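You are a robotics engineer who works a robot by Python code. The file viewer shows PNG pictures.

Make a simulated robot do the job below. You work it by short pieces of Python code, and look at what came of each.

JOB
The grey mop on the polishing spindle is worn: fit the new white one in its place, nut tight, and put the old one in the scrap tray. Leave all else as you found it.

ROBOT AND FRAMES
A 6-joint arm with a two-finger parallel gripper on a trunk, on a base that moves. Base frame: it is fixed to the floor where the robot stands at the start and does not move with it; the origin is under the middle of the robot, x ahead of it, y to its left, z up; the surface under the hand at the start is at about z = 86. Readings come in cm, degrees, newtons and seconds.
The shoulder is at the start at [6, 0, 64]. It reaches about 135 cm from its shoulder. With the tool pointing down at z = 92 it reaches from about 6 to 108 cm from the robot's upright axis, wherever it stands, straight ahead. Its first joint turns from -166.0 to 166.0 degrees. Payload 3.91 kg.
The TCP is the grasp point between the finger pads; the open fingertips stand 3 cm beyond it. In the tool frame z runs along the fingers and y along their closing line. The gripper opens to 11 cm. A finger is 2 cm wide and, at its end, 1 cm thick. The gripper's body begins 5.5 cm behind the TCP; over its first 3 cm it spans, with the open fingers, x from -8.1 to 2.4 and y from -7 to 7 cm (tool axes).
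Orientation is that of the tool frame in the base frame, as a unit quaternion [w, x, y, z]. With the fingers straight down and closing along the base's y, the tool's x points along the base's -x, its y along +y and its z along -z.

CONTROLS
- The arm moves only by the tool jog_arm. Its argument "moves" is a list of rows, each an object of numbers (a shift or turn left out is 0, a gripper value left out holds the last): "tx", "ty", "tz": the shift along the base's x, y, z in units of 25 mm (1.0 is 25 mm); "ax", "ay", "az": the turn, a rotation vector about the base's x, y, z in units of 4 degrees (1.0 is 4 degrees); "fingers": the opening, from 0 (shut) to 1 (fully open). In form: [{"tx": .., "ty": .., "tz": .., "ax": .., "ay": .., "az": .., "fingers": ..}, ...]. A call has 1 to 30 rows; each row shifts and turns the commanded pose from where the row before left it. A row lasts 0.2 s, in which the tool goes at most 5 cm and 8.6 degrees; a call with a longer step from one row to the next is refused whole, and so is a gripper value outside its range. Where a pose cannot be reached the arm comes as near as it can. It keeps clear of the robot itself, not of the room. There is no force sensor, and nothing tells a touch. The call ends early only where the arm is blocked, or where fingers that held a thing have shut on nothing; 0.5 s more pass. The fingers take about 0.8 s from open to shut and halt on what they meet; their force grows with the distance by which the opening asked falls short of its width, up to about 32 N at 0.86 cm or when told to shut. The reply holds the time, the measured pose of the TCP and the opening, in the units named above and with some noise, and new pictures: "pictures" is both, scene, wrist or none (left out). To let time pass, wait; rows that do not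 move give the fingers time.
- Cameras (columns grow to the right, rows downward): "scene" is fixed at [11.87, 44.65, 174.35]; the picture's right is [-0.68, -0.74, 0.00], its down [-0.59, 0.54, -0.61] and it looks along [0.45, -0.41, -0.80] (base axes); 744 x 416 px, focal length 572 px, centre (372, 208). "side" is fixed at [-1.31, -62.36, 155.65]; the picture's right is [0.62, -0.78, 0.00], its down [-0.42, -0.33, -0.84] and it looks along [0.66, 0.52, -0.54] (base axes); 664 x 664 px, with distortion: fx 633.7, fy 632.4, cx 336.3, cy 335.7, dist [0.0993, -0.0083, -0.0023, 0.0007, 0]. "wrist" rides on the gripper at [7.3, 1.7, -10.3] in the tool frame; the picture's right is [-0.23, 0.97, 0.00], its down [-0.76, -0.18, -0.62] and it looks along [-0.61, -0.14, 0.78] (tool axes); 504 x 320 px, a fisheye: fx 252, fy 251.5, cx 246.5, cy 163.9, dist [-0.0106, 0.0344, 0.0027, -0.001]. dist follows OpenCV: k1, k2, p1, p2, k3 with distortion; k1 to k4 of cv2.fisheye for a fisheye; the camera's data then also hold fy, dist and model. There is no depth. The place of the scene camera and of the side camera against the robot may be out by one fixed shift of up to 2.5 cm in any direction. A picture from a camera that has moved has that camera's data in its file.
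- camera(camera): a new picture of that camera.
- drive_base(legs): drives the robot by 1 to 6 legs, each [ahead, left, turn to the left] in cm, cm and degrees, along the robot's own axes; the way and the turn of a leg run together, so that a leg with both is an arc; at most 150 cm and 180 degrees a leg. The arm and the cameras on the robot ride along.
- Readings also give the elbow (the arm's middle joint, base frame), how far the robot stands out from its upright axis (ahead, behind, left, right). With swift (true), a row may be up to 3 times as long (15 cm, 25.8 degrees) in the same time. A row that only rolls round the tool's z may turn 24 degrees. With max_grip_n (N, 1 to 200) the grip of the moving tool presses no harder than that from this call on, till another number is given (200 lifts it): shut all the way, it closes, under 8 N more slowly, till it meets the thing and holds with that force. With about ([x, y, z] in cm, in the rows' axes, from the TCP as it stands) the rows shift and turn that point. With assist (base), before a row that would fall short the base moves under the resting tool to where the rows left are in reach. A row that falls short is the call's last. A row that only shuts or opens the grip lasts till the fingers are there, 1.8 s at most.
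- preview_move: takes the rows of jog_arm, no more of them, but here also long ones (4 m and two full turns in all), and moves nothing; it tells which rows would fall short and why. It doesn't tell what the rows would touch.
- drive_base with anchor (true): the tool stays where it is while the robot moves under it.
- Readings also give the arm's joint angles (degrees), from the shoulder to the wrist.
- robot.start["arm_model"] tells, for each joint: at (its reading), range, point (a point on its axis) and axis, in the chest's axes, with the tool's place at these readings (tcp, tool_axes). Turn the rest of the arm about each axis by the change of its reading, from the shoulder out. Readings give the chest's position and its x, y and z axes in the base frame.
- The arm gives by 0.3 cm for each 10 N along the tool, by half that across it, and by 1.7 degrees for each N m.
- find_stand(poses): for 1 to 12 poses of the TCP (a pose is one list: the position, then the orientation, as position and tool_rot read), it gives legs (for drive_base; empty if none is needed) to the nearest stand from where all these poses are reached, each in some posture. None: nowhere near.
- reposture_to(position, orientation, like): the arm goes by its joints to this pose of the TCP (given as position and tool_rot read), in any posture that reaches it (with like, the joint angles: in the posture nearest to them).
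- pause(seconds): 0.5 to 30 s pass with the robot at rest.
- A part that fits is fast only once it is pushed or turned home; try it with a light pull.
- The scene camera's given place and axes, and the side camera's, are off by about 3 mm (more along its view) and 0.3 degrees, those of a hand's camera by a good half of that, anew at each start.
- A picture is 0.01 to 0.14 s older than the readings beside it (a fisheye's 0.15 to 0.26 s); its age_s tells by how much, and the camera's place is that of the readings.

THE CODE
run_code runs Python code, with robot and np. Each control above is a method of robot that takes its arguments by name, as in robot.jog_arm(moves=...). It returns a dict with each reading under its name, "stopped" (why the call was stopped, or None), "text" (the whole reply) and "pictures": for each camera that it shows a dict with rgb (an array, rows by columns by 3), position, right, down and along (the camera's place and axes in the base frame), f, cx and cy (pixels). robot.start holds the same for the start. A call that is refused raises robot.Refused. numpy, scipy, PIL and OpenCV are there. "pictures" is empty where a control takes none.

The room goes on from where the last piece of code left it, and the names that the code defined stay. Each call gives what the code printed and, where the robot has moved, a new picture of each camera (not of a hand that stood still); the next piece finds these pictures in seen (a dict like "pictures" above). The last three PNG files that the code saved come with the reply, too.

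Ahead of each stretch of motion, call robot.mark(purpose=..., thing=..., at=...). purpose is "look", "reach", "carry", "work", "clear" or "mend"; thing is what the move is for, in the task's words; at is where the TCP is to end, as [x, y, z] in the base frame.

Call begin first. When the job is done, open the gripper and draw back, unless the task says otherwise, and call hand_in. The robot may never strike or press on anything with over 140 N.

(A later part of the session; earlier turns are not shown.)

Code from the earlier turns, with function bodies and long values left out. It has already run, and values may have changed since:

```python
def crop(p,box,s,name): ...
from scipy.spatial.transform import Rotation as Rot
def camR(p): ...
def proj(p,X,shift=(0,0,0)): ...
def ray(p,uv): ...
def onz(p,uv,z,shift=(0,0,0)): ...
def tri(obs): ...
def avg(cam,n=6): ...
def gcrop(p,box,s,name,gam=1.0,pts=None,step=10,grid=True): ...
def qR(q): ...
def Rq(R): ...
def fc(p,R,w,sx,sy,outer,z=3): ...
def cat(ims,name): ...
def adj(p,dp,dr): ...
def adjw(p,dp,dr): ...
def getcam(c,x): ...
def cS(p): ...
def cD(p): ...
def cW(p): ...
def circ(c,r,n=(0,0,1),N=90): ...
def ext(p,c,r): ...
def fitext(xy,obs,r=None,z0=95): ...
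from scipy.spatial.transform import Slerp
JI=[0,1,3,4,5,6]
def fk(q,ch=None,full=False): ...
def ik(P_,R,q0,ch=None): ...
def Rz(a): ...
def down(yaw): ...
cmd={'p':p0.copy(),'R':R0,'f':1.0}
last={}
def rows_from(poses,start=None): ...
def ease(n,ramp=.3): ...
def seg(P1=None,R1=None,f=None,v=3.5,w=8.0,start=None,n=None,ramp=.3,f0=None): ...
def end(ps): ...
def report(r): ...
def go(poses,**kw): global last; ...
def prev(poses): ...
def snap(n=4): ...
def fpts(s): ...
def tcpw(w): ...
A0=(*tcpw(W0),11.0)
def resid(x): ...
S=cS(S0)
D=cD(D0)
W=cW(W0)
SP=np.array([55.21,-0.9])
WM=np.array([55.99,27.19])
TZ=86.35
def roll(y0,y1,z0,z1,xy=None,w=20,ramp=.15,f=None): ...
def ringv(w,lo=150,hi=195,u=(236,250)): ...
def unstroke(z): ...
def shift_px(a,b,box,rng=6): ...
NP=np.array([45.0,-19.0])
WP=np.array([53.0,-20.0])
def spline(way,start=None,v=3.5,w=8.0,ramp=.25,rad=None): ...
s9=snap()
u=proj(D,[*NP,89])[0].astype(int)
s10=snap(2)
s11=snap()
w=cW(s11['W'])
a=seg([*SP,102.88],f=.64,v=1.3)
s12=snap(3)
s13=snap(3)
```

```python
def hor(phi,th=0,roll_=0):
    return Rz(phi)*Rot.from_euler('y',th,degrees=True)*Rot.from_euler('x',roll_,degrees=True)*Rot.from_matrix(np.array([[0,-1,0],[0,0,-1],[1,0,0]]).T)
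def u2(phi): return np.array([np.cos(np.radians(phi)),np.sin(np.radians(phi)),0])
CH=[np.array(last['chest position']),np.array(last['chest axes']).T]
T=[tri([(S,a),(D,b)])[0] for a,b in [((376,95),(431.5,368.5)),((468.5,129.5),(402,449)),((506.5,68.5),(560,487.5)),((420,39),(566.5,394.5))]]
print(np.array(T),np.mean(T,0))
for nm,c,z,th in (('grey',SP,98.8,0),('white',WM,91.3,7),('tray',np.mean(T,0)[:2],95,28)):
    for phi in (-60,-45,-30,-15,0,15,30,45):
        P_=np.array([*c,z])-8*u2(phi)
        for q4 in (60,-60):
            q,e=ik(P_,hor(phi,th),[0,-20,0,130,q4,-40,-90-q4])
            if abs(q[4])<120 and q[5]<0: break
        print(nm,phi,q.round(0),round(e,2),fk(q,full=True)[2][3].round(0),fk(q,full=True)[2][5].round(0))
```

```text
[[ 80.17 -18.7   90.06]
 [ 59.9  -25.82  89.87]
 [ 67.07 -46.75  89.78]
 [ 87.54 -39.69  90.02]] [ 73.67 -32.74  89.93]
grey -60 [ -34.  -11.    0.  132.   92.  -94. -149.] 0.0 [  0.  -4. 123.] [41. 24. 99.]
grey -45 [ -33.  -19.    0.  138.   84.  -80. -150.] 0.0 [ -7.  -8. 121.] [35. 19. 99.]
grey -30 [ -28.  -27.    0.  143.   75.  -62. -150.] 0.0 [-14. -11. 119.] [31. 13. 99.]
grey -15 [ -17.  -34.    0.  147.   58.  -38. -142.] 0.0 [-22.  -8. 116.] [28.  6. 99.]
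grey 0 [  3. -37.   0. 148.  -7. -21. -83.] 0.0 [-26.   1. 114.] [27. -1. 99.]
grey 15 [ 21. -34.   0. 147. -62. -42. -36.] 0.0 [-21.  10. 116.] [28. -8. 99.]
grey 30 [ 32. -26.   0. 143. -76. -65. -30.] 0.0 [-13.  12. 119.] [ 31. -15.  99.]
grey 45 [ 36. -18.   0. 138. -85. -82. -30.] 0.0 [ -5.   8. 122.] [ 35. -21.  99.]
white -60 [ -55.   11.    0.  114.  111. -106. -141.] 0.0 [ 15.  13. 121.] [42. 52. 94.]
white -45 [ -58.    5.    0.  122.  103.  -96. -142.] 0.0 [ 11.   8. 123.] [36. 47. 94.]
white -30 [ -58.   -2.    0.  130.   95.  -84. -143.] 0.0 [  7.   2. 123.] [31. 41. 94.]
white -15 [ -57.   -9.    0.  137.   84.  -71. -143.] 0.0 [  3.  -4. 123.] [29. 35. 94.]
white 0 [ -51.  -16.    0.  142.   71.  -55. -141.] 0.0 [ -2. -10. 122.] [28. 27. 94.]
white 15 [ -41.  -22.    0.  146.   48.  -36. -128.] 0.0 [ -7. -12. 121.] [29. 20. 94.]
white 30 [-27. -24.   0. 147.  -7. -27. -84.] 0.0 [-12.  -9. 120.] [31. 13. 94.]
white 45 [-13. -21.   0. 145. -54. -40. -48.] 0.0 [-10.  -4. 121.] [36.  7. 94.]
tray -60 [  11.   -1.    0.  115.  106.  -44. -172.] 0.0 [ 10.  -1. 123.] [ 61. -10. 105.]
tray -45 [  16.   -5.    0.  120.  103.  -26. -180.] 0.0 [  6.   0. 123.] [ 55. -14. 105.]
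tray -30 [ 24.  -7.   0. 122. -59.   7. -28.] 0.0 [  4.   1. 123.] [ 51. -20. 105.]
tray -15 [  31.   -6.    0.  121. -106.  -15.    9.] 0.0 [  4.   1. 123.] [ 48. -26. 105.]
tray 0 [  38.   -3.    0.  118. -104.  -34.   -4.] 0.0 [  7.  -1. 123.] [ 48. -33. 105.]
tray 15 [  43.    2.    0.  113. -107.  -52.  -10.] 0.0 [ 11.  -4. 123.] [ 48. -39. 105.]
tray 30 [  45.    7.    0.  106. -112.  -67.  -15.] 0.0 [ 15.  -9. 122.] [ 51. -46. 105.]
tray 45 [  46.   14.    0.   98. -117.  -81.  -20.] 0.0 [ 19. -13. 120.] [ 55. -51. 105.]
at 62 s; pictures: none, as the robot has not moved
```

```python
def ontool(c,uv,A,axis,val):
    d=A[1].inv().apply(ray(c,uv));o=A[1].inv().apply(np.array(c['position'])-A[0])
    return o+d*((val-o[axis])/d[:,axis])[:,None]
print('D rail',ontool(D,[(289,167.8),(289,152),(227.5,136),(227.5,148)],A0,0,2.4))
print('S rail',ontool(S,[(376.5,30.3),(376.5,16)],A0,0,2.4))
print('W rail',ontool(W,[(410,176),(440,223),(65,266)],A0,0,2.4))
print('D carrier',ontool(D,[(303,178.5),(303,160),(303,230.5),(304,211)],A0,0,1.0))
print('copper',ontool(D,[(330,152),(344,147),(344,103),(330,105),(318,78)],A0,1,-3.0))
print('others',onz(D,[(70,272),(110,295),(53,323),(5,290)],87))
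def boxpts(lo,hi,n=8):
    out=[]
    for ax in range(3):
        o=[i for i in range(3) if i!=ax]
        for a in (lo,hi):
            for b in (lo,hi):
                for t in np.linspace(lo[ax],hi[ax],n):
                    p=[0,0,0];p[ax]=t;p[o[0]]=a[o[0]];p[o[1]]=b[o[1]];out.append(p)
    return np.array(out)
body=np.r_[boxpts((-2.4,-5.7,-11),(2.4,5.7,-5.5),14),boxpts((-11,-3,-12),(-7,3,-5.5))]
A9=(*tcpw(s9['W']),4.1)
cat([gcrop(D,(200,60,360,240),4.5,'a.png',.55,pts=proj(D,A0[0]+A0[1].apply(body)),grid=False),gcrop(s9['D'],(195,340,385,520),4.5,'a.png',.55,pts=proj(D,A9[0]+A9[1].apply(body)),grid=False)],'a.png')
gcrop(s9['S'],(470,50,590,230),6,'b.png',.55,pts=proj(S,A9[0]+A9[1].apply(body)),grid=False)
```

```text
D rail [[ 2.4  -5.75 -5.9 ]
 [ 2.4  -5.86 -7.88]
 [ 2.4   4.97 -7.88]
 [ 2.4   5.2  -6.29]]
S rail [[ 2.4   5.64 -5.89]
 [ 2.4   5.66 -7.98]]
W rail [[ 2.4   5.33 -5.82]
 [ 2.4   5.36 -7.53]
 [ 2.4  -5.29 -7.48]]
D carrier [[ 1.   -6.8  -4.4 ]
 [ 1.   -6.89 -6.76]
 [ 1.   -6.54  2.74]
 [ 1.   -6.81 -0.07]]
copper [[ -9.23  -3.    -4.65]
 [-12.45  -3.    -4.61]
 [-12.35  -3.   -10.58]
 [ -9.26  -3.   -10.88]
 [ -6.82  -3.   -14.58]]
others [[64.96 68.97 87.  ]
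 [64.06 52.74 87.  ]
 [50.08 51.55 87.  ]
 [51.43 71.82 87.  ]]
at 62 s; pictures: a.png, b.png
```

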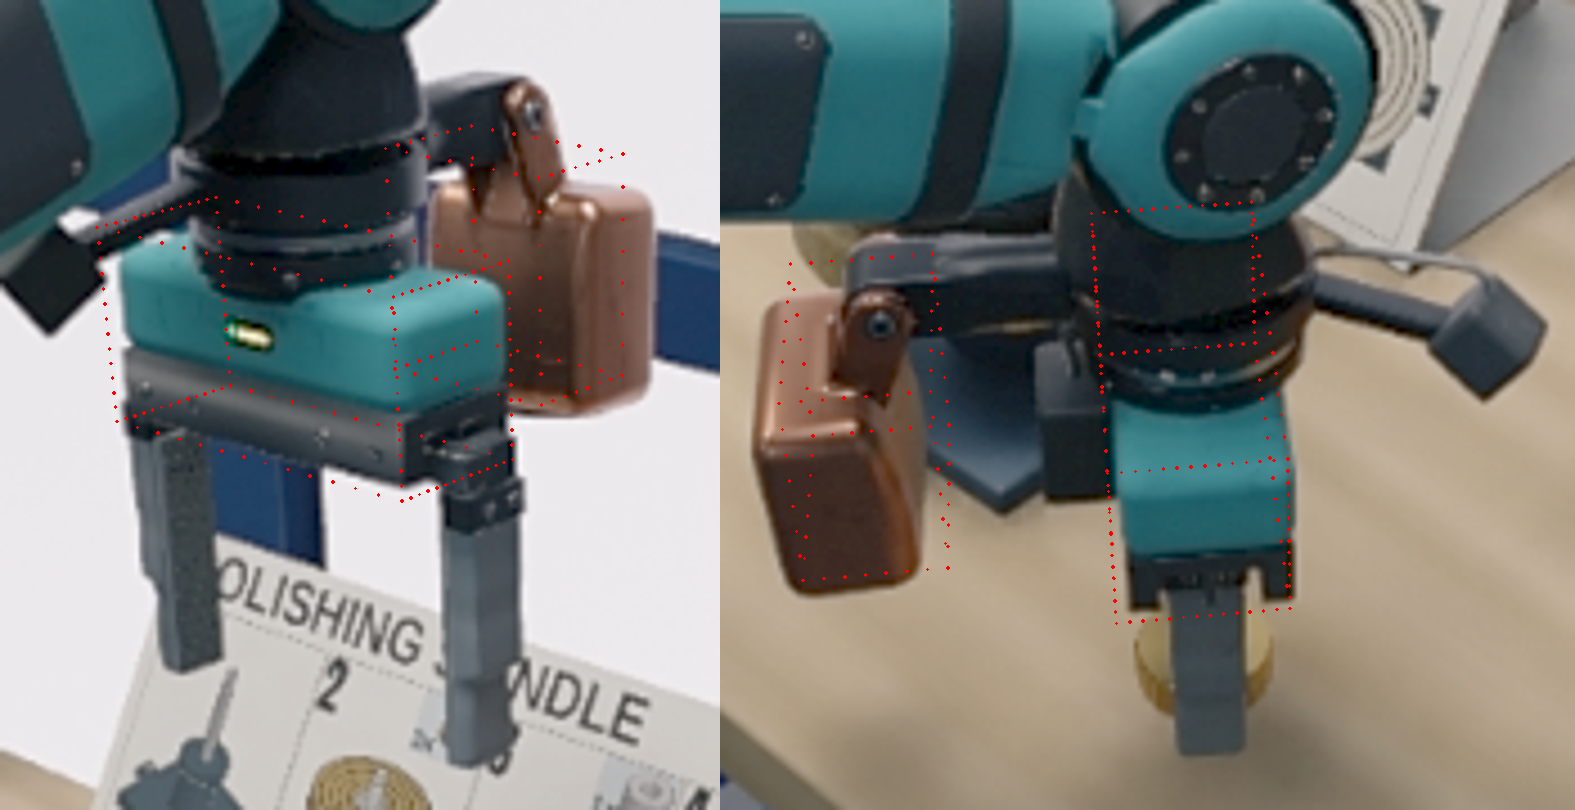

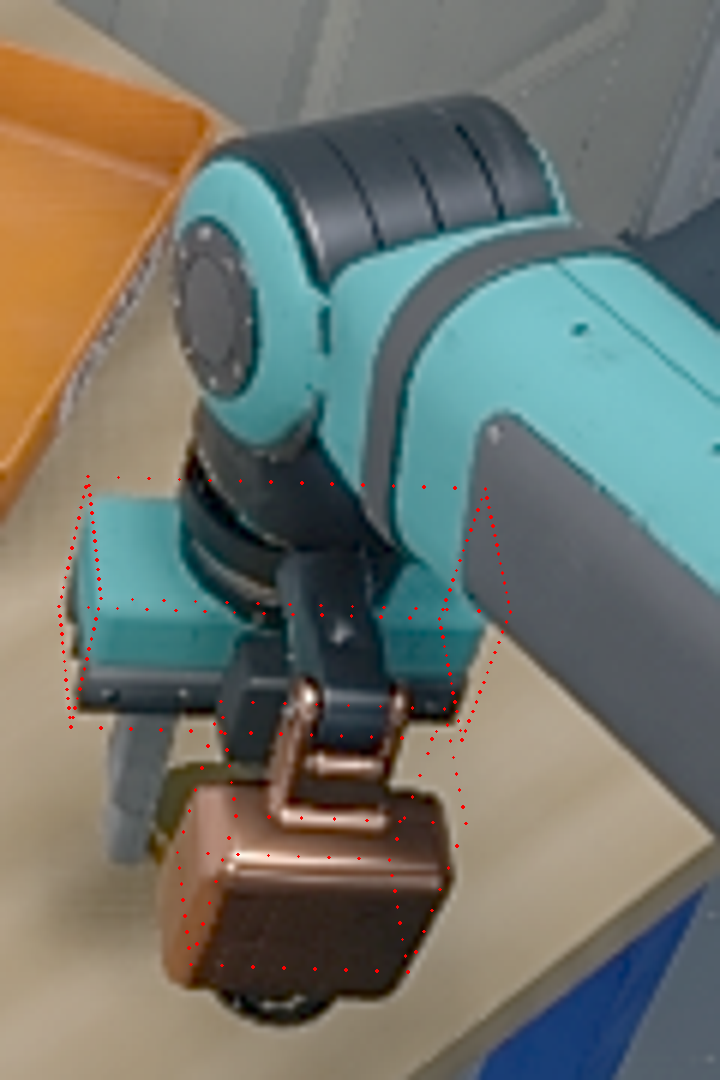

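```python
cat([gcrop(s13['S'],(480,175,525,220),14,'b.png',.6,step=5),gcrop(s13['D'],(280,478,325,523),14,'b.png',.6,step=5)],'b.png')
robot.mark(purpose='carry',thing='blue washer',at=[*WP,89.3])
WP=np.array([53.0,-21.0])
a=spline([([54,-15,107],down(112),None),([*WP,103],down(120),None),([*WP,92],down(120),None),([*WP,89.3],down(120),None,1.0)],v=4)
go(a)
s14=snap(2);print(tcpw(s14['W'])[0],fk(last['joint angles'])[0])
```

```text
t 65.1 pos [ 53.02 -21.17  89.26] err [ 0.02 -0.17 -0.04] rerr [ 0.17  0.3  -0.26] w 5.49 q [  24.3   -6.1    0.   115.3    0.    71.1 -144. ] 
[ 53.06 -21.03  89.13] [ 52.74 -21.13  89.29]
at 65 s; pictures: scene, wrist, side, b.png
```

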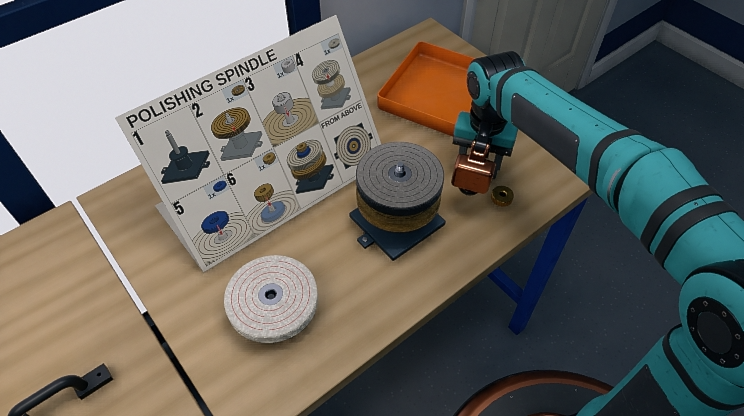

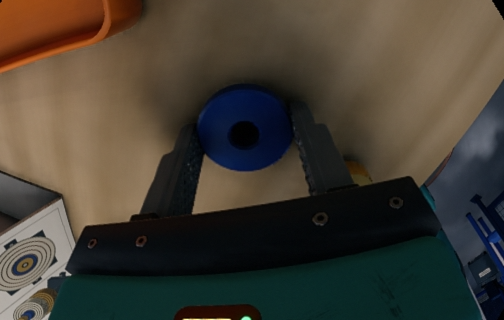

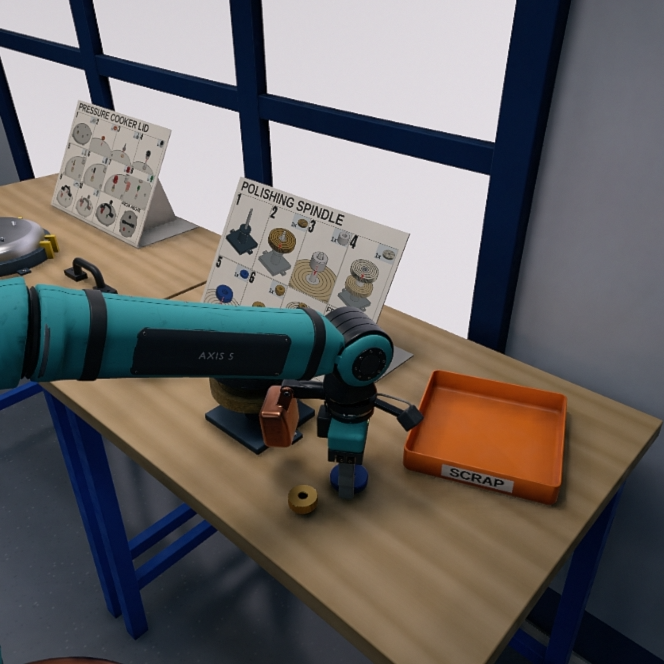

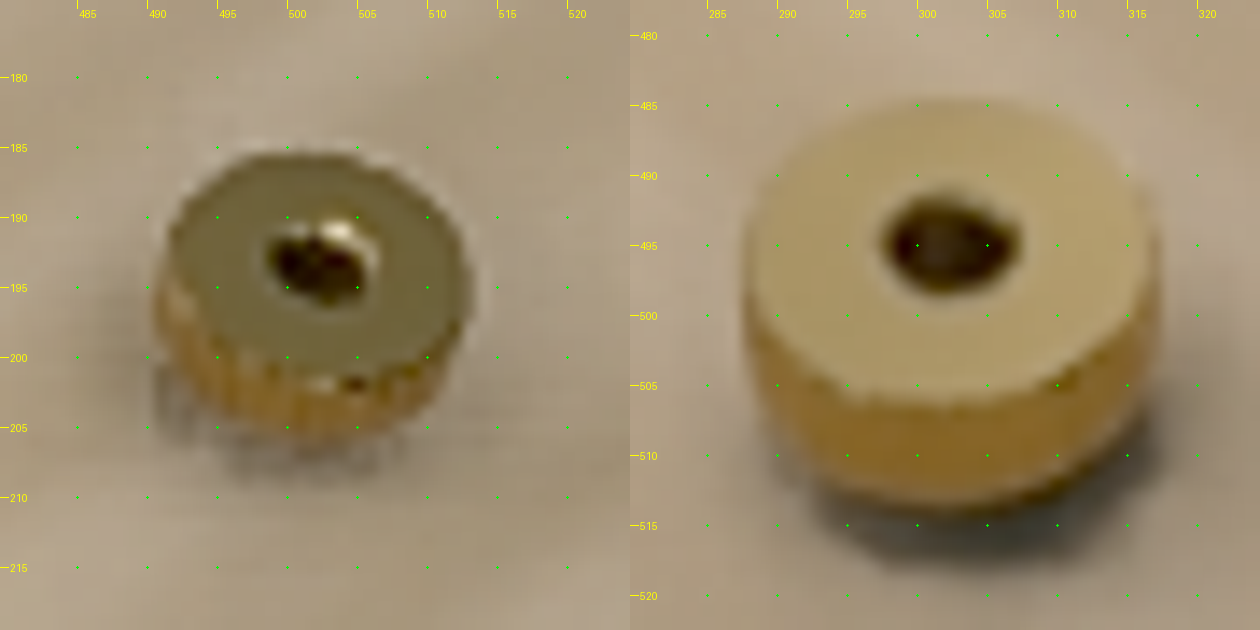

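```python
print('nut on bench',tri([(S,(502.4,193.4)),(D,(302.5,495))]))
TC=np.mean(T,0)[:2];TY=np.radians(19.1)
def hand_pts(w):
    P_=[boxpts((-2.4,-5.6,-11),(2.4,5.6,-5.8),6),boxpts((-12.4,-3.3,-12),(-7.8,3.3,-4.5),4),boxpts((-9,-1.2,-15.5),(0,1.2,-12),4),boxpts((6,0,-13.5),(10,3.6,-9.3),3),boxpts((-4.2,-1.8,-11),(-2.4,1.8,-6.5),3)]
    for s in (1,-1):
        P_+=[boxpts((-1,s*w/2,0),(1,s*(w/2+1),2.7),4),boxpts((-1,s*w/2,-7),(1,s*(w/2+1.5),0),8)]
    for z in (-12,-14,-16): P_.append(circ([0,0,z],3.6,N=12))
    return np.concatenate(P_)
def sd_cyl(P_,c,r,z0,z1):
    a=np.hypot(P_[:,0]-c[0],P_[:,1]-c[1])-r;b=np.maximum(z0-P_[:,2],P_[:,2]-z1)
    return np.where((a>0)|(b>0),np.hypot(np.maximum(a,0),np.maximum(b,0)),np.maximum(a,b))
def sd_box(P_,c,h,R=None):
    q=P_-np.array(c);q=q if R is None else R.inv().apply(q);q=np.abs(q)-np.array(h)
    return np.linalg.norm(np.maximum(q,0),axis=1)+np.minimum(q.max(1),0)
cb=np.array([67.43,-9.87,86.44]);e1=np.array([70.1,32.16,86.47])-cb;e2=np.array([82.63,-10.79,112.58])-cb
n1=e1/np.linalg.norm(e1);n3=np.cross(e1,e2);n3/=np.linalg.norm(n3);RC=Rot.from_matrix(np.array([n1,np.cross(n3,n1),n3]).T)
def sd_tray(P_):
    R=Rot.from_euler('z',TY);return np.min([sd_box(P_,np.array([*TC,88.15])+R.apply(o),h,R) for o,h in (((10.7,0,0),(.2,10.9,1.8)),((-10.7,0,0),(.2,10.9,1.8)),((0,10.7,0),(10.9,.2,1.8)),((0,-10.7,0),(10.9,.2,1.8)))],0)
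OBS=dict(table=lambda P_:sd_box(P_,[69.4,40,TZ-2],[30,95,2],Rz(-3.9)),chart=lambda P_:sd_box(P_,cb+e1/2+e2/2,[21.1,15.2,.2],RC),
 brown=lambda P_:sd_cyl(P_,SP,7.5,93,95.4),top=lambda P_:sd_cyl(P_,SP,7.5,97.7,100),shaft=lambda P_:sd_cyl(P_,SP,.8,87,102.3),
 white=lambda P_:sd_cyl(P_,WM,7.5,88.95,91.3),tray=sd_tray,nut=lambda P_:sd_cyl(P_,NP,2.1,TZ,88.5),washer=lambda P_:sd_cyl(P_,WP,2.8,TZ,87.6))
def check(poses,q0=None,w=None,held=None,skip=(),verbose=True):
    q=np.array(last['joint angles'] if q0 is None else q0);w=last['width'] if w is None else w
    for i,(P_,R,f) in enumerate(poses):
        if f is not None and f>0: w=f*11
        q,e=ik(P_,R,q);pts=fk(q,full=True)[2]
        H=P_+R.apply(hand_pts(w) if held is None else np.r_[hand_pts(w),held])
        arm=np.r_[np.linspace(pts[5],pts[4],10),np.linspace(pts[3],pts[1],10)];rad=np.r_[6.5,np.linspace(5.5,7,9),np.full(10,9)]
        d={k:min(g(H).min(),(g(arm)-rad).min()) for k,g in OBS.items() if k not in skip}
        ks=sorted(d,key=d.get)[:3]
        if verbose: print(i,P_.round(1),q[JI].round(0),' '.join(f'{k}:{d[k]:.1f}' for k in ks))
    return q
SP=np.array([55.24,-0.89])
PH=-35
def rim(c,d,z,phi): return np.array([*c,z])-d*u2(phi)
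Rg=hor(PH)
def mix(Ra,Rb,s): return Rot.from_rotvec((Rb*Ra.inv()).as_rotvec()*s)*Ra
a=spline([([*WP,94],down(120),.66,2.5),([47,-17,101],mix(down(120),Rg,.25),.5),([41,-6,102],mix(down(120),Rg,.6),.4),(rim(SP,16,99.5,PH),mix(down(120),Rg,.97),.33),(rim(SP,11.6,98.9,PH),Rg,.33,2)],v=4,w=7)
check(a);prev(a)
```

```text
nut on bench (array([ 45.02, -19.14,  88.24]), [0.0, 0.0])
0 [ 53.  -21.   89.9] [  24.   -6.  115.   -0.   71. -144.] table:0.8 washer:0.8 brown:2.0
1 [ 53.  -21.   90.8] [  24.   -6.  114.   -0.   72. -144.] washer:1.0 table:1.8 brown:2.0
2 [ 53.  -21.   92.2] [  24.   -7.  113.    0.   74. -144.] top:2.0 washer:2.1 brown:2.4
3 [ 52.7 -20.8  93.8] [  24.   -8.  112.    0.   75. -144.] top:2.0 brown:3.4 nut:3.5
4 [ 51.7 -20.1  95.5] [  24.  -10.  113.    2.   73. -142.] top:1.9 nut:4.3 brown:4.7
5 [ 50.2 -19.1  97.3] [  25.  -14.  115.    4.   69. -140.] top:2.4 nut:5.4 brown:6.1
6 [ 48.7 -18.1  99.1] [  25.  -18.  116.    6.   66. -138.] top:3.6 nut:6.9 brown:7.6
7 [ 47.2 -16.9 100.5] [  25.  -22.  118.    7.   62. -135.] top:4.8 brown:8.0 nut:8.1
8 [ 46.  -15.2 101.2] [  24.  -26.  121.    8.   57. -131.] top:5.4 brown:7.8 nut:8.8
9 [ 44.9 -13.2 101.3] [  21.  -30.  124.    7.   51. -125.] top:5.2 brown:7.3 nut:9.3
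10 [ 43.9 -11.2 101.5] [  18.  -33.  127.    4.   46. -117.] top:4.4 brown:7.1 nut:10.1
11 [ 42.8  -9.3 101.7] [  13.  -37.  130.   -3.   41. -105.] top:4.1 brown:7.1 shaft:10.3
12 [ 41.7  -7.3 101.9] [  7. -40. 132. -15.  37. -89.] top:4.2 brown:7.4 shaft:10.1
13 [ 41.2  -5.1 101.8] [ -2. -42. 135. -33.  35. -65.] top:4.1 brown:6.8 shaft:10.0
14 [ 41.3  -2.7 101.4] [-13. -42. 137. -53.  39. -40.] top:3.6 brown:5.8 shaft:9.4
15 [ 41.5  -0.3 101. ] [-23. -41. 139. -69.  47. -19.] top:3.3 brown:5.1 shaft:9.2
16 [ 41.6   2.2 100.6] [-31. -39. 141. -79.  56.  -4.] top:3.5 brown:4.8 shaft:9.6
17 [ 41.8   4.6 100.1] [-38. -35. 142. -86.  65.   8.] top:4.1 brown:5.0 table:9.1
18 [42.1  6.9 99.7] [-43. -31. 142. -90.  74.  17.] top:5.1 brown:5.5 white:7.9
19 [42.8  7.6 99.4] [-44. -29. 143. -93.  77.  22.] top:4.9 brown:5.1 white:6.7
20 [43.9  7.1 99.2] [-41. -28. 143. -95.  77.  25.] top:3.7 brown:3.9 white:6.1
21 [44.7  6.5 99.1] [-39. -27. 143. -96.  75.  26.] top:2.7 brown:2.8 white:5.8
22 [45.4  6.  99. ] [-38. -27. 143. -98.  75.  27.] top:1.9 brown:2.0 white:5.6
23 [45.7  5.8 98.9] [-37. -26. 143. -98.  74.  28.] top:1.5 brown:1.6 white:5.6
every row is in reach
at 65 s; pictures: scene, wrist, side
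```

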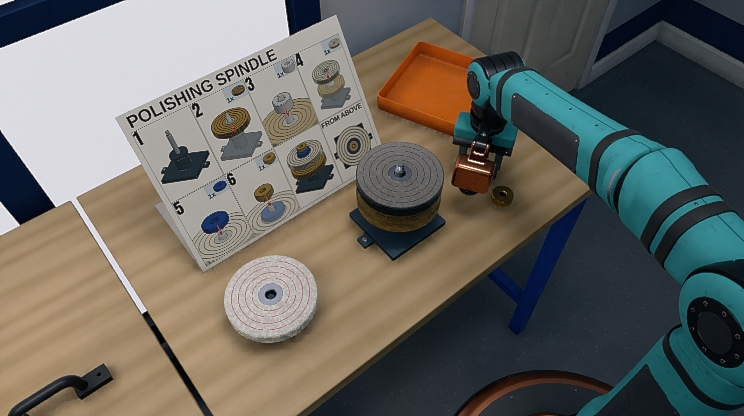

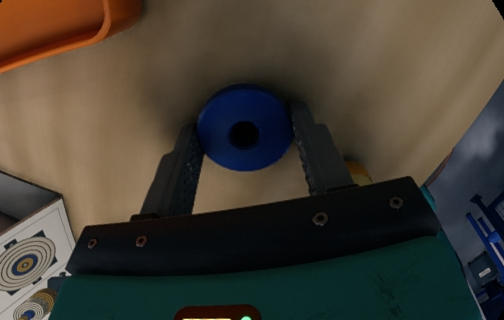

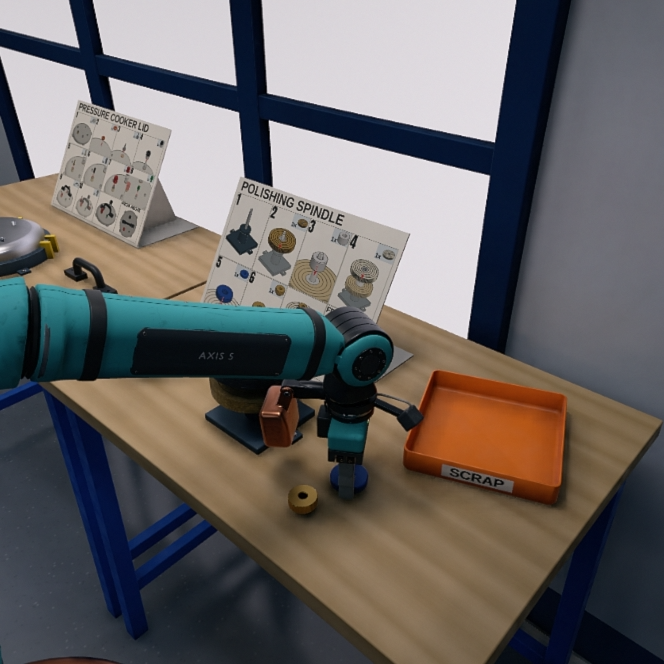

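```python
a=spline([([*WP,94],down(120),.64,2.5),([49,-17,104],mix(down(120),Rg,.17),.5),([44.5,-5,106],mix(down(120),Rg,.5),.4),(rim(SP,15,100.5,PH),mix(down(120),Rg,.92),.33),(rim(SP,11.6,98.9,PH),Rg,.33,2)],v=4,w=7)
check(a)
robot.mark(purpose='clear',thing='blue washer',at=[*WP,94])
go([(cmd['p'],cmd['R'],.64)])
robot.mark(purpose='reach',thing='grey mop',at=list(rim(SP,7.9,98.85,PH)))
go(a)
s15=snap();print(tcpw(s15['W'])[0],fk(last['joint angles'])[0])
w=cW(s15['W'])
gcrop(w,(130,0,370,200),5,'a.png',.55,pts=proj(w,np.concatenate([circ([*SP,z],7.45,N=180) for z in (99.95,97.75,95.3,93.1)])))
cat([gcrop(s14['S'],(380,150,420,190),16,'b.png',.8),gcrop(s15['D'],(235,325,275,365),16,'b.png',.8)],'b.png')
```

```text
0 [ 53.  -21.   89.9] [  24.   -6.  115.   -0.   71. -144.] washer:0.7 table:0.8 brown:2.0
1 [ 53.  -21.   90.9] [  24.   -6.  114.   -0.   73. -144.] washer:0.9 table:1.8 brown:2.0
2 [ 53.  -21.   92.3] [  24.   -7.  113.    0.   74. -144.] top:2.0 washer:2.1 brown:2.4
3 [ 52.7 -20.7  94.3] [  24.   -8.  112.    0.   75. -143.] top:1.9 brown:3.8 washer:4.0
4 [ 51.7 -19.7  97.2] [  24.  -11.  111.    2.   75. -142.] top:2.1 nut:5.9 brown:6.2
5 [ 50.4 -18.4 100.6] [  24.  -14.  111.    3.   73. -139.] top:4.7 brown:8.2 shaft:8.5
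6 [ 49.1 -16.8 103.2] [  23.  -18.  112.    5.   71. -136.] top:6.6 brown:8.8 shaft:9.5
7 [ 48.2 -14.8 104.4] [  21.  -22.  114.    5.   67. -131.] top:5.8 brown:8.9 shaft:10.0
8 [ 47.3 -12.5 104.7] [  19.  -25.  116.    5.   61. -125.] top:4.8 brown:8.6 shaft:10.1
9 [ 46.5 -10.2 105.1] [  15.  -28.  119.    2.   56. -117.] top:4.5 brown:8.3 shaft:8.7
10 [ 45.6  -7.9 105.5] [  10.  -32.  122.   -3.   51. -107.] top:4.7 shaft:7.8 brown:7.9
11 [ 44.8  -5.7 105.8] [  4. -34. 124. -11.  46. -94.] top:4.3 shaft:7.4 brown:7.5
12 [ 44.3  -3.6 105.4] [ -3. -36. 127. -23.  43. -78.] top:3.5 brown:6.9 shaft:7.2
13 [ 44.1  -1.7 104.6] [-10. -38. 130. -38.  41. -58.] top:2.8 brown:6.0 shaft:7.0
14 [ 43.9   0.2 103.8] [-18. -38. 133. -54.  44. -38.] top:2.5 brown:5.3 shaft:7.2
15 [ 43.6   2.1 102.9] [-25. -37. 135. -67.  49. -20.] top:2.7 brown:4.9 shaft:7.8
16 [ 43.4   4.  102.1] [-32. -36. 138. -77.  56.  -6.] top:3.2 brown:4.7 shaft:8.7
17 [ 43.2   5.9 101.3] [-38. -34. 139. -84.  65.   6.] top:4.0 brown:5.0 white:9.4
18 [ 43.3   7.  100.5] [-41. -31. 141. -89.  71.  14.] top:4.3 brown:4.9 white:7.8
19 [44.   7.  99.9] [-41. -29. 142. -93.  73.  20.] top:3.6 brown:4.0 white:6.8
20 [44.8  6.4 99.4] [-39. -28. 142. -95.  73.  23.] top:2.6 brown:2.9 white:6.1
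21 [45.4  6.  99.1] [-38. -27. 143. -97.  74.  26.] top:1.9 brown:2.0 white:5.8
22 [45.7  5.8 98.9] [-37. -26. 143. -98.  74.  28.] top:1.5 brown:1.6 white:5.6
t 65.7 pos [ 53.01 -21.13  89.25] err [ 0.01 -0.13 -0.05] rerr [-0.16 -0.04 -0.26] w 7.0 q [  24.2   -6.3    0.   115.4   -0.1   70.7 -143.8] 
t 70.8 pos [45.74  5.76 98.8 ] err [ 0.  -0.  -0.1] rerr [-0.03 -0.11 -0.02] w 3.6 q [-37.3 -26.4   0.  142.9 -98.2  74.2  27.6] 
[45.69  5.72 98.78] [45.62  5.74 98.87]
at 71 s; pictures: scene, wrist, side, a.png, b.png
```

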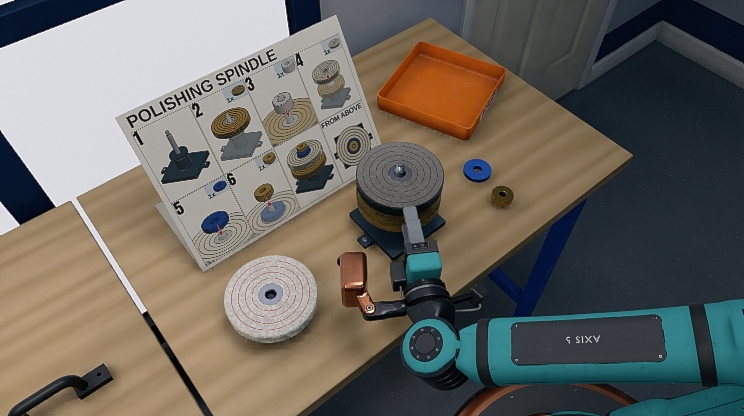

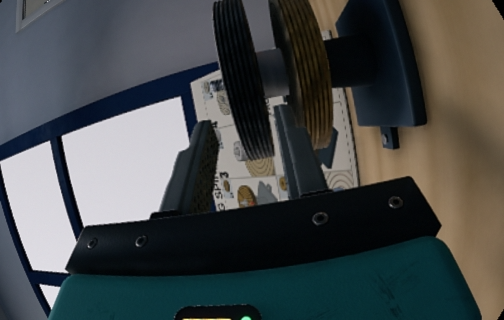

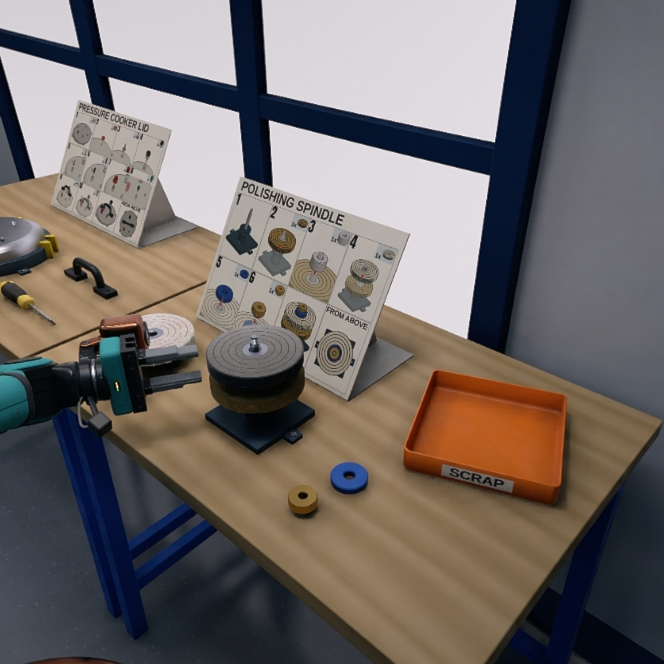

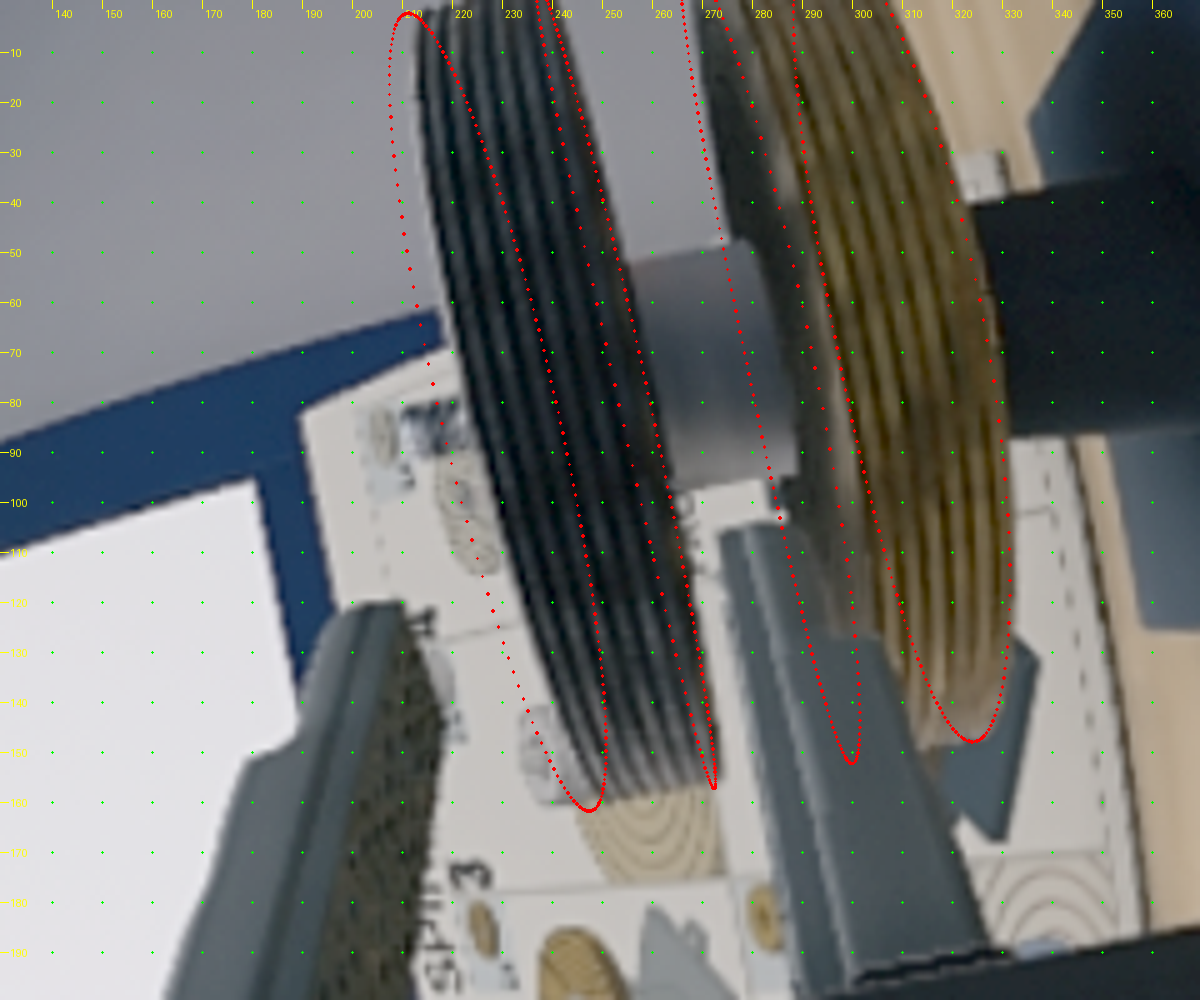

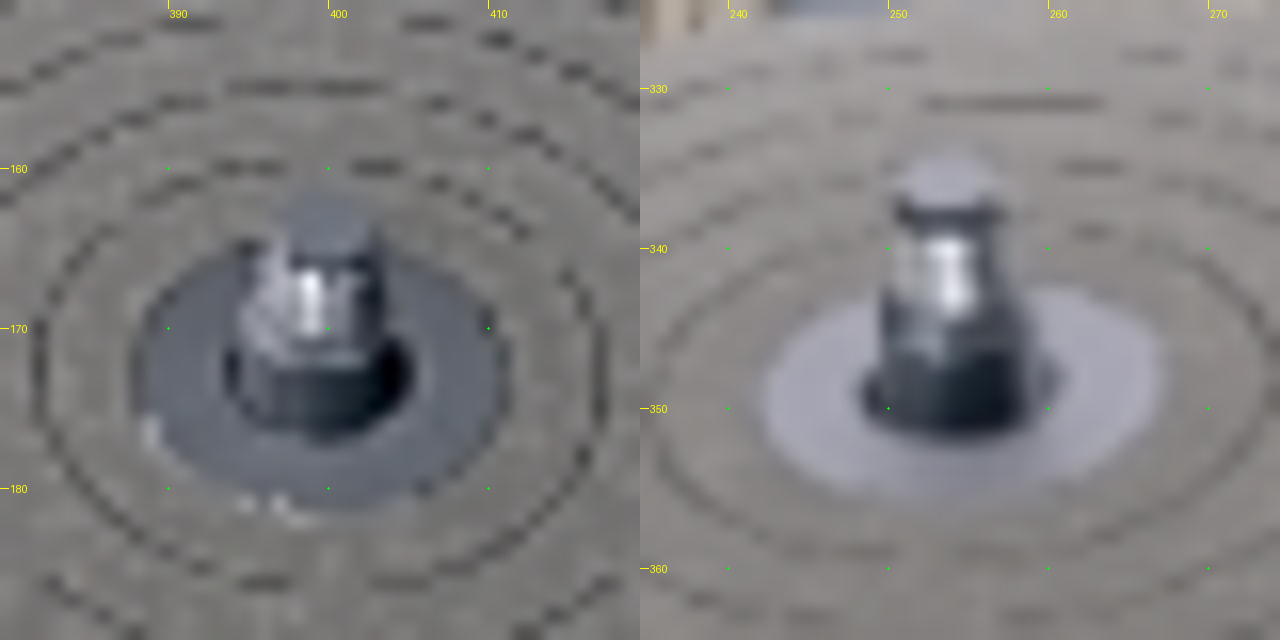

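```python
robot.mark(purpose='reach',thing='grey mop',at=list(rim(SP,7.8,98.85,PH)))
a=seg(rim(SP,7.8,98.87,PH),v=1.3)
go(a+[(*end(a),None),(*end(a),0.0)])
s16=snap();print(tcpw(s16['W'])[0],fk(last['joint angles'])[0])
if 1.5<last['width']<2.6:
    robot.mark(purpose='carry',thing='grey mop',at=list(rim(SP,7.8,106,PH)))
    go(seg(rim(SP,7.8,106,PH),v=1.0))
    s17=snap();print(tcpw(s17['W'])[0],fk(last['joint angles'])[0])
    cat([gcrop(s['W'],(170,0,370,200),4,'a.png',.55,step=20) for s in (s16,s17)],'a.png')
```

```text
t 72.5 pos [48.84  3.62 98.84] err [-0.01  0.04 -0.03] rerr [-0.15  0.11  0.12] w 2.17 q [ -30.5  -24.7    0.   142.  -101.8   68.3   29.4] 
[48.79  3.64 98.75] [48.7   3.6  98.76]
t 75.1 pos [ 48.91   3.47 105.93] err [ 0.06 -0.11 -0.07] rerr [0.14 0.44 0.09] w 2.17 q [-30.4 -27.6   0.  135.6 -97.8  66.6  19.5] 
[ 48.76   3.52 105.96] [ 48.65   3.5  106.05]
at 75 s; pictures: scene, wrist, side, a.png
```

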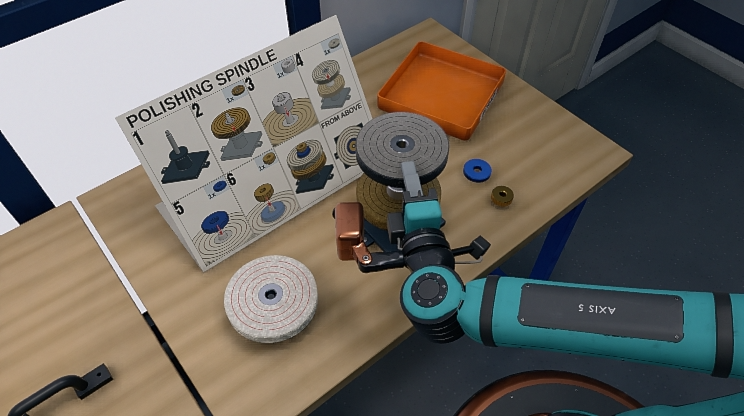

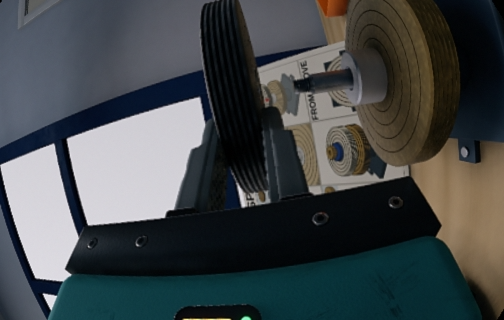

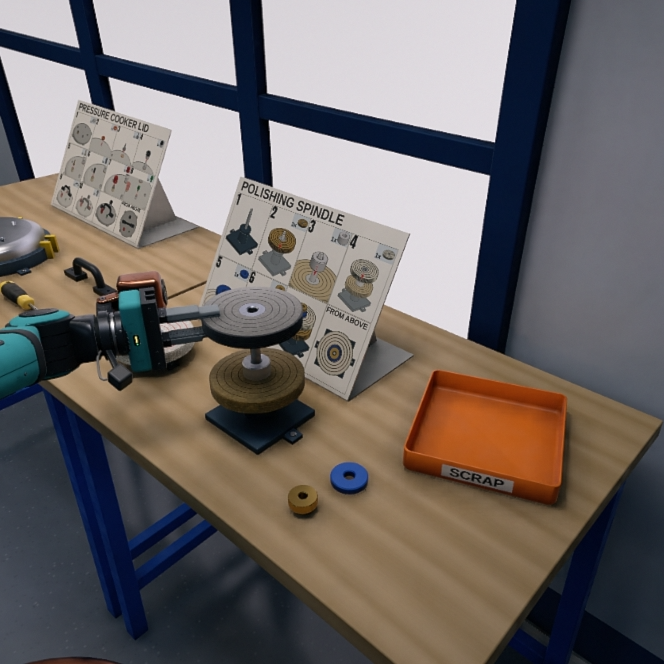

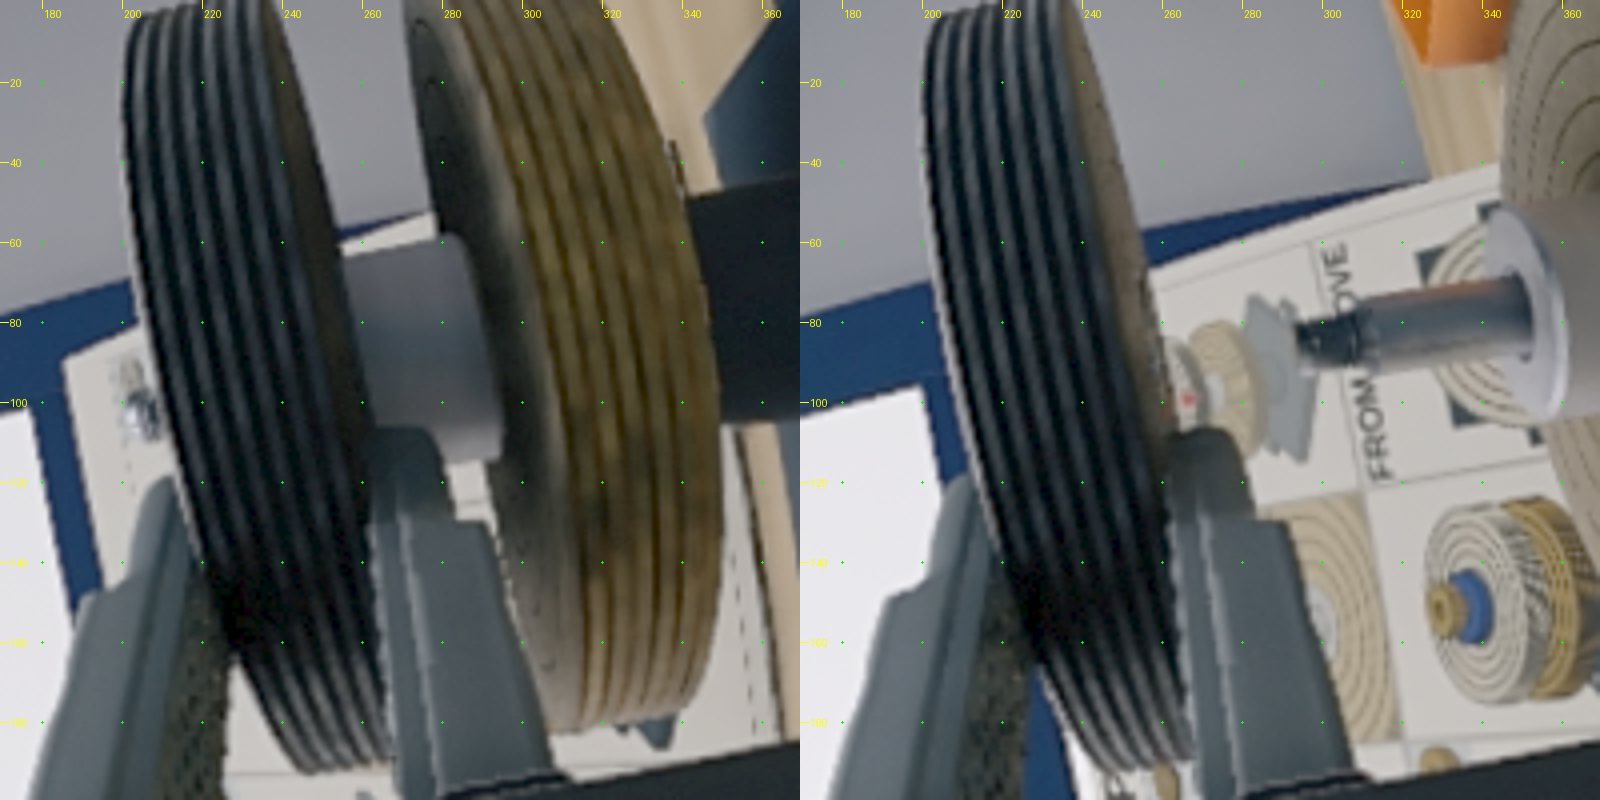

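```python
def disc_pts(d): return np.concatenate([circ([0,0,0],7.5,N=36)[:,[0,2,1]]+[0,y,d] for y in (-1.1,1.1)])
PT=-45;u=u2(PT);a1=np.array([np.cos(TY),np.sin(TY),0]);a2=np.array([np.sin(TY),-np.cos(TY),0])
FZ=86.55
F=np.array([*TC,FZ])+1.1*a2+.3*a1+7.5*u
def tip_pose(h,z,th,w):
    R=hor(PT,th);return (F-h*u+[0,0,z]-R.apply([0,w/2,2.7]),R)
c30,s30=np.cos(np.radians(30)),.5
td=tip_pose(12.6*c30,12.6*s30+.25,30,2.2)
a=spline([([53,-13,106],hor(-42,8),None),(td[0]+[-2,2,7],hor(PT,27),None),(td[0]+[0,0,2.5],td[1],None,2.5),(td[0],td[1],None,1.0)],v=3.5,w=6)
q=check(a,held=disc_pts(7.8),skip=('top',))
b=[]
K=np.array([[12.6*c30,12.6*s30+.25,30,2.2],[11.15,6.1,30,3.4],[11.7,5.2,31,4.6],[12.5,4.1,33,5.6],[13.3,3.0,36,6],[14.1,2.1,40,6],[14.8,1.55,44,6],[15.4,1.35,47,6],[15.9,1.35,50,6]])
for k in K[1:]: b.append((*tip_pose(*k),k[3]/11))
print();q=check(b,q0=q,skip=('top',))
pa,pb=a,b
print(tri([(S,(419.5,53.5)),(D,(558.5,412))]))
r=robot.preview_move(moves=rows_from(a[::2]+b));print(r['text'])
```

```text
0 [ 49.1   2.8 106. ] [-29. -27. 136. -98.  65.  20.] shaft:4.0 brown:7.5 white:12.2
1 [ 49.4   1.3 106. ] [-26. -28. 135. -98.  63.  19.] shaft:3.0 brown:6.7 white:12.6
2 [ 50.   -0.8 106. ] [-22. -28. 135. -98.  60.  19.] shaft:2.4 brown:5.9 chart:12.3
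3 [ 50.6  -3.6 106. ] [-17. -28. 135. -97.  56.  18.] shaft:2.5 brown:5.5 chart:11.5
4 [ 51.5  -6.9 106. ] [-12. -28. 134. -97.  51.  17.] shaft:3.3 brown:5.5 chart:10.8
5 [ 52.3 -10.1 106. ] [ -6. -27. 133. -96.  46.  16.] shaft:1.0 brown:5.7 chart:10.7
6 [ 53.6 -13.1 105.8] [ -1. -25. 131. -95.  42.  14.] shaft:1.6 brown:5.8 chart:10.6
7 [ 55.7 -15.6 105.4] [  3. -23. 129. -92.  38.  12.] shaft:2.0 brown:5.8 chart:10.0
8 [ 58.1 -17.9 104.8] [  7. -20. 127. -89.  35.   9.] shaft:2.3 brown:6.2 chart:9.6
9 [ 60.5 -20.2 104.3] [ 10. -17. 124. -85.  32.   5.] shaft:4.5 brown:6.9 tray:9.8
10 [ 62.9 -22.5 103.7] [ 12. -14. 121. -80.  30.   0.] shaft:6.2 chart:7.6 brown:7.9
11 [ 65.3 -24.8 103.2] [ 14. -10. 118. -74.  29.  -6.] chart:5.6 shaft:7.2 tray:8.6
12 [ 67.6 -27.  102.5] [ 16.  -7. 115. -68.  28. -12.] chart:5.0 tray:7.3 table:8.5
13 [ 69.1 -28.5 101.1] [ 17.  -5. 113. -64.  27. -15.] tray:4.8 chart:4.9 table:6.7
14 [ 70.1 -29.4  99.2] [ 18.  -3. 113. -64.  26. -15.] tray:2.7 table:4.4 chart:4.6
15 [ 70.6 -29.9  97.6] [ 18.  -2. 114. -65.  25. -14.] tray:1.5 table:2.7 chart:4.4
16 [ 70.6 -30.   96.7] [ 19.  -2. 114. -66.  25. -12.] tray:0.9 table:1.7 chart:4.3
17 [ 70.6 -30.   96.1] [ 19.  -2. 115. -68.  25. -10.] tray:0.8 table:1.1 chart:4.0
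18 [ 70.6 -30.   95.6] [ 19.  -2. 115. -69.  25.  -9.] table:0.7 tray:0.8 chart:3.9
19 [ 70.6 -30.   95.4] [ 19.  -2. 115. -69.  24.  -9.] table:0.5 tray:0.8 chart:3.8

0 [ 70.7 -30.   95.5] [ 19.  -1. 115. -69.  24.  -9.] tray:3.6 chart:3.8 table:5.4
1 [ 70.5 -29.9  95.1] [ 19.  -1. 115. -67.  25. -11.] tray:3.3 chart:3.8 table:4.5
2 [ 70.3 -29.6  94.5] [ 19.  -1. 115. -62.  25. -15.] tray:3.0 table:3.5 chart:3.7
3 [ 69.9 -29.3  93.6] [ 19.  -1. 115. -55.  26. -21.] tray:2.0 table:2.4 chart:3.6
4 [ 69.6 -28.9  92.7] [ 19.  -1. 115. -47.  28. -29.] tray:1.3 table:1.5 chart:3.5
5 [ 69.3 -28.6  92.1] [ 19.  -1. 114. -39.  30. -36.] tray:0.7 table:1.0 chart:3.4
6 [ 69.  -28.3  91.9] [ 19.  -1. 113. -34.  32. -41.] tray:0.4 table:0.9 chart:3.4
7 [ 68.8 -28.1  91.9] [ 19.  -0. 112. -29.  35. -45.] tray:0.4 table:0.9 chart:3.5
(array([ 86.96, -39.25,  86.43]), [0.01, 0.01])
every row is in reach
at 75 s; pictures: scene, wrist, side
```

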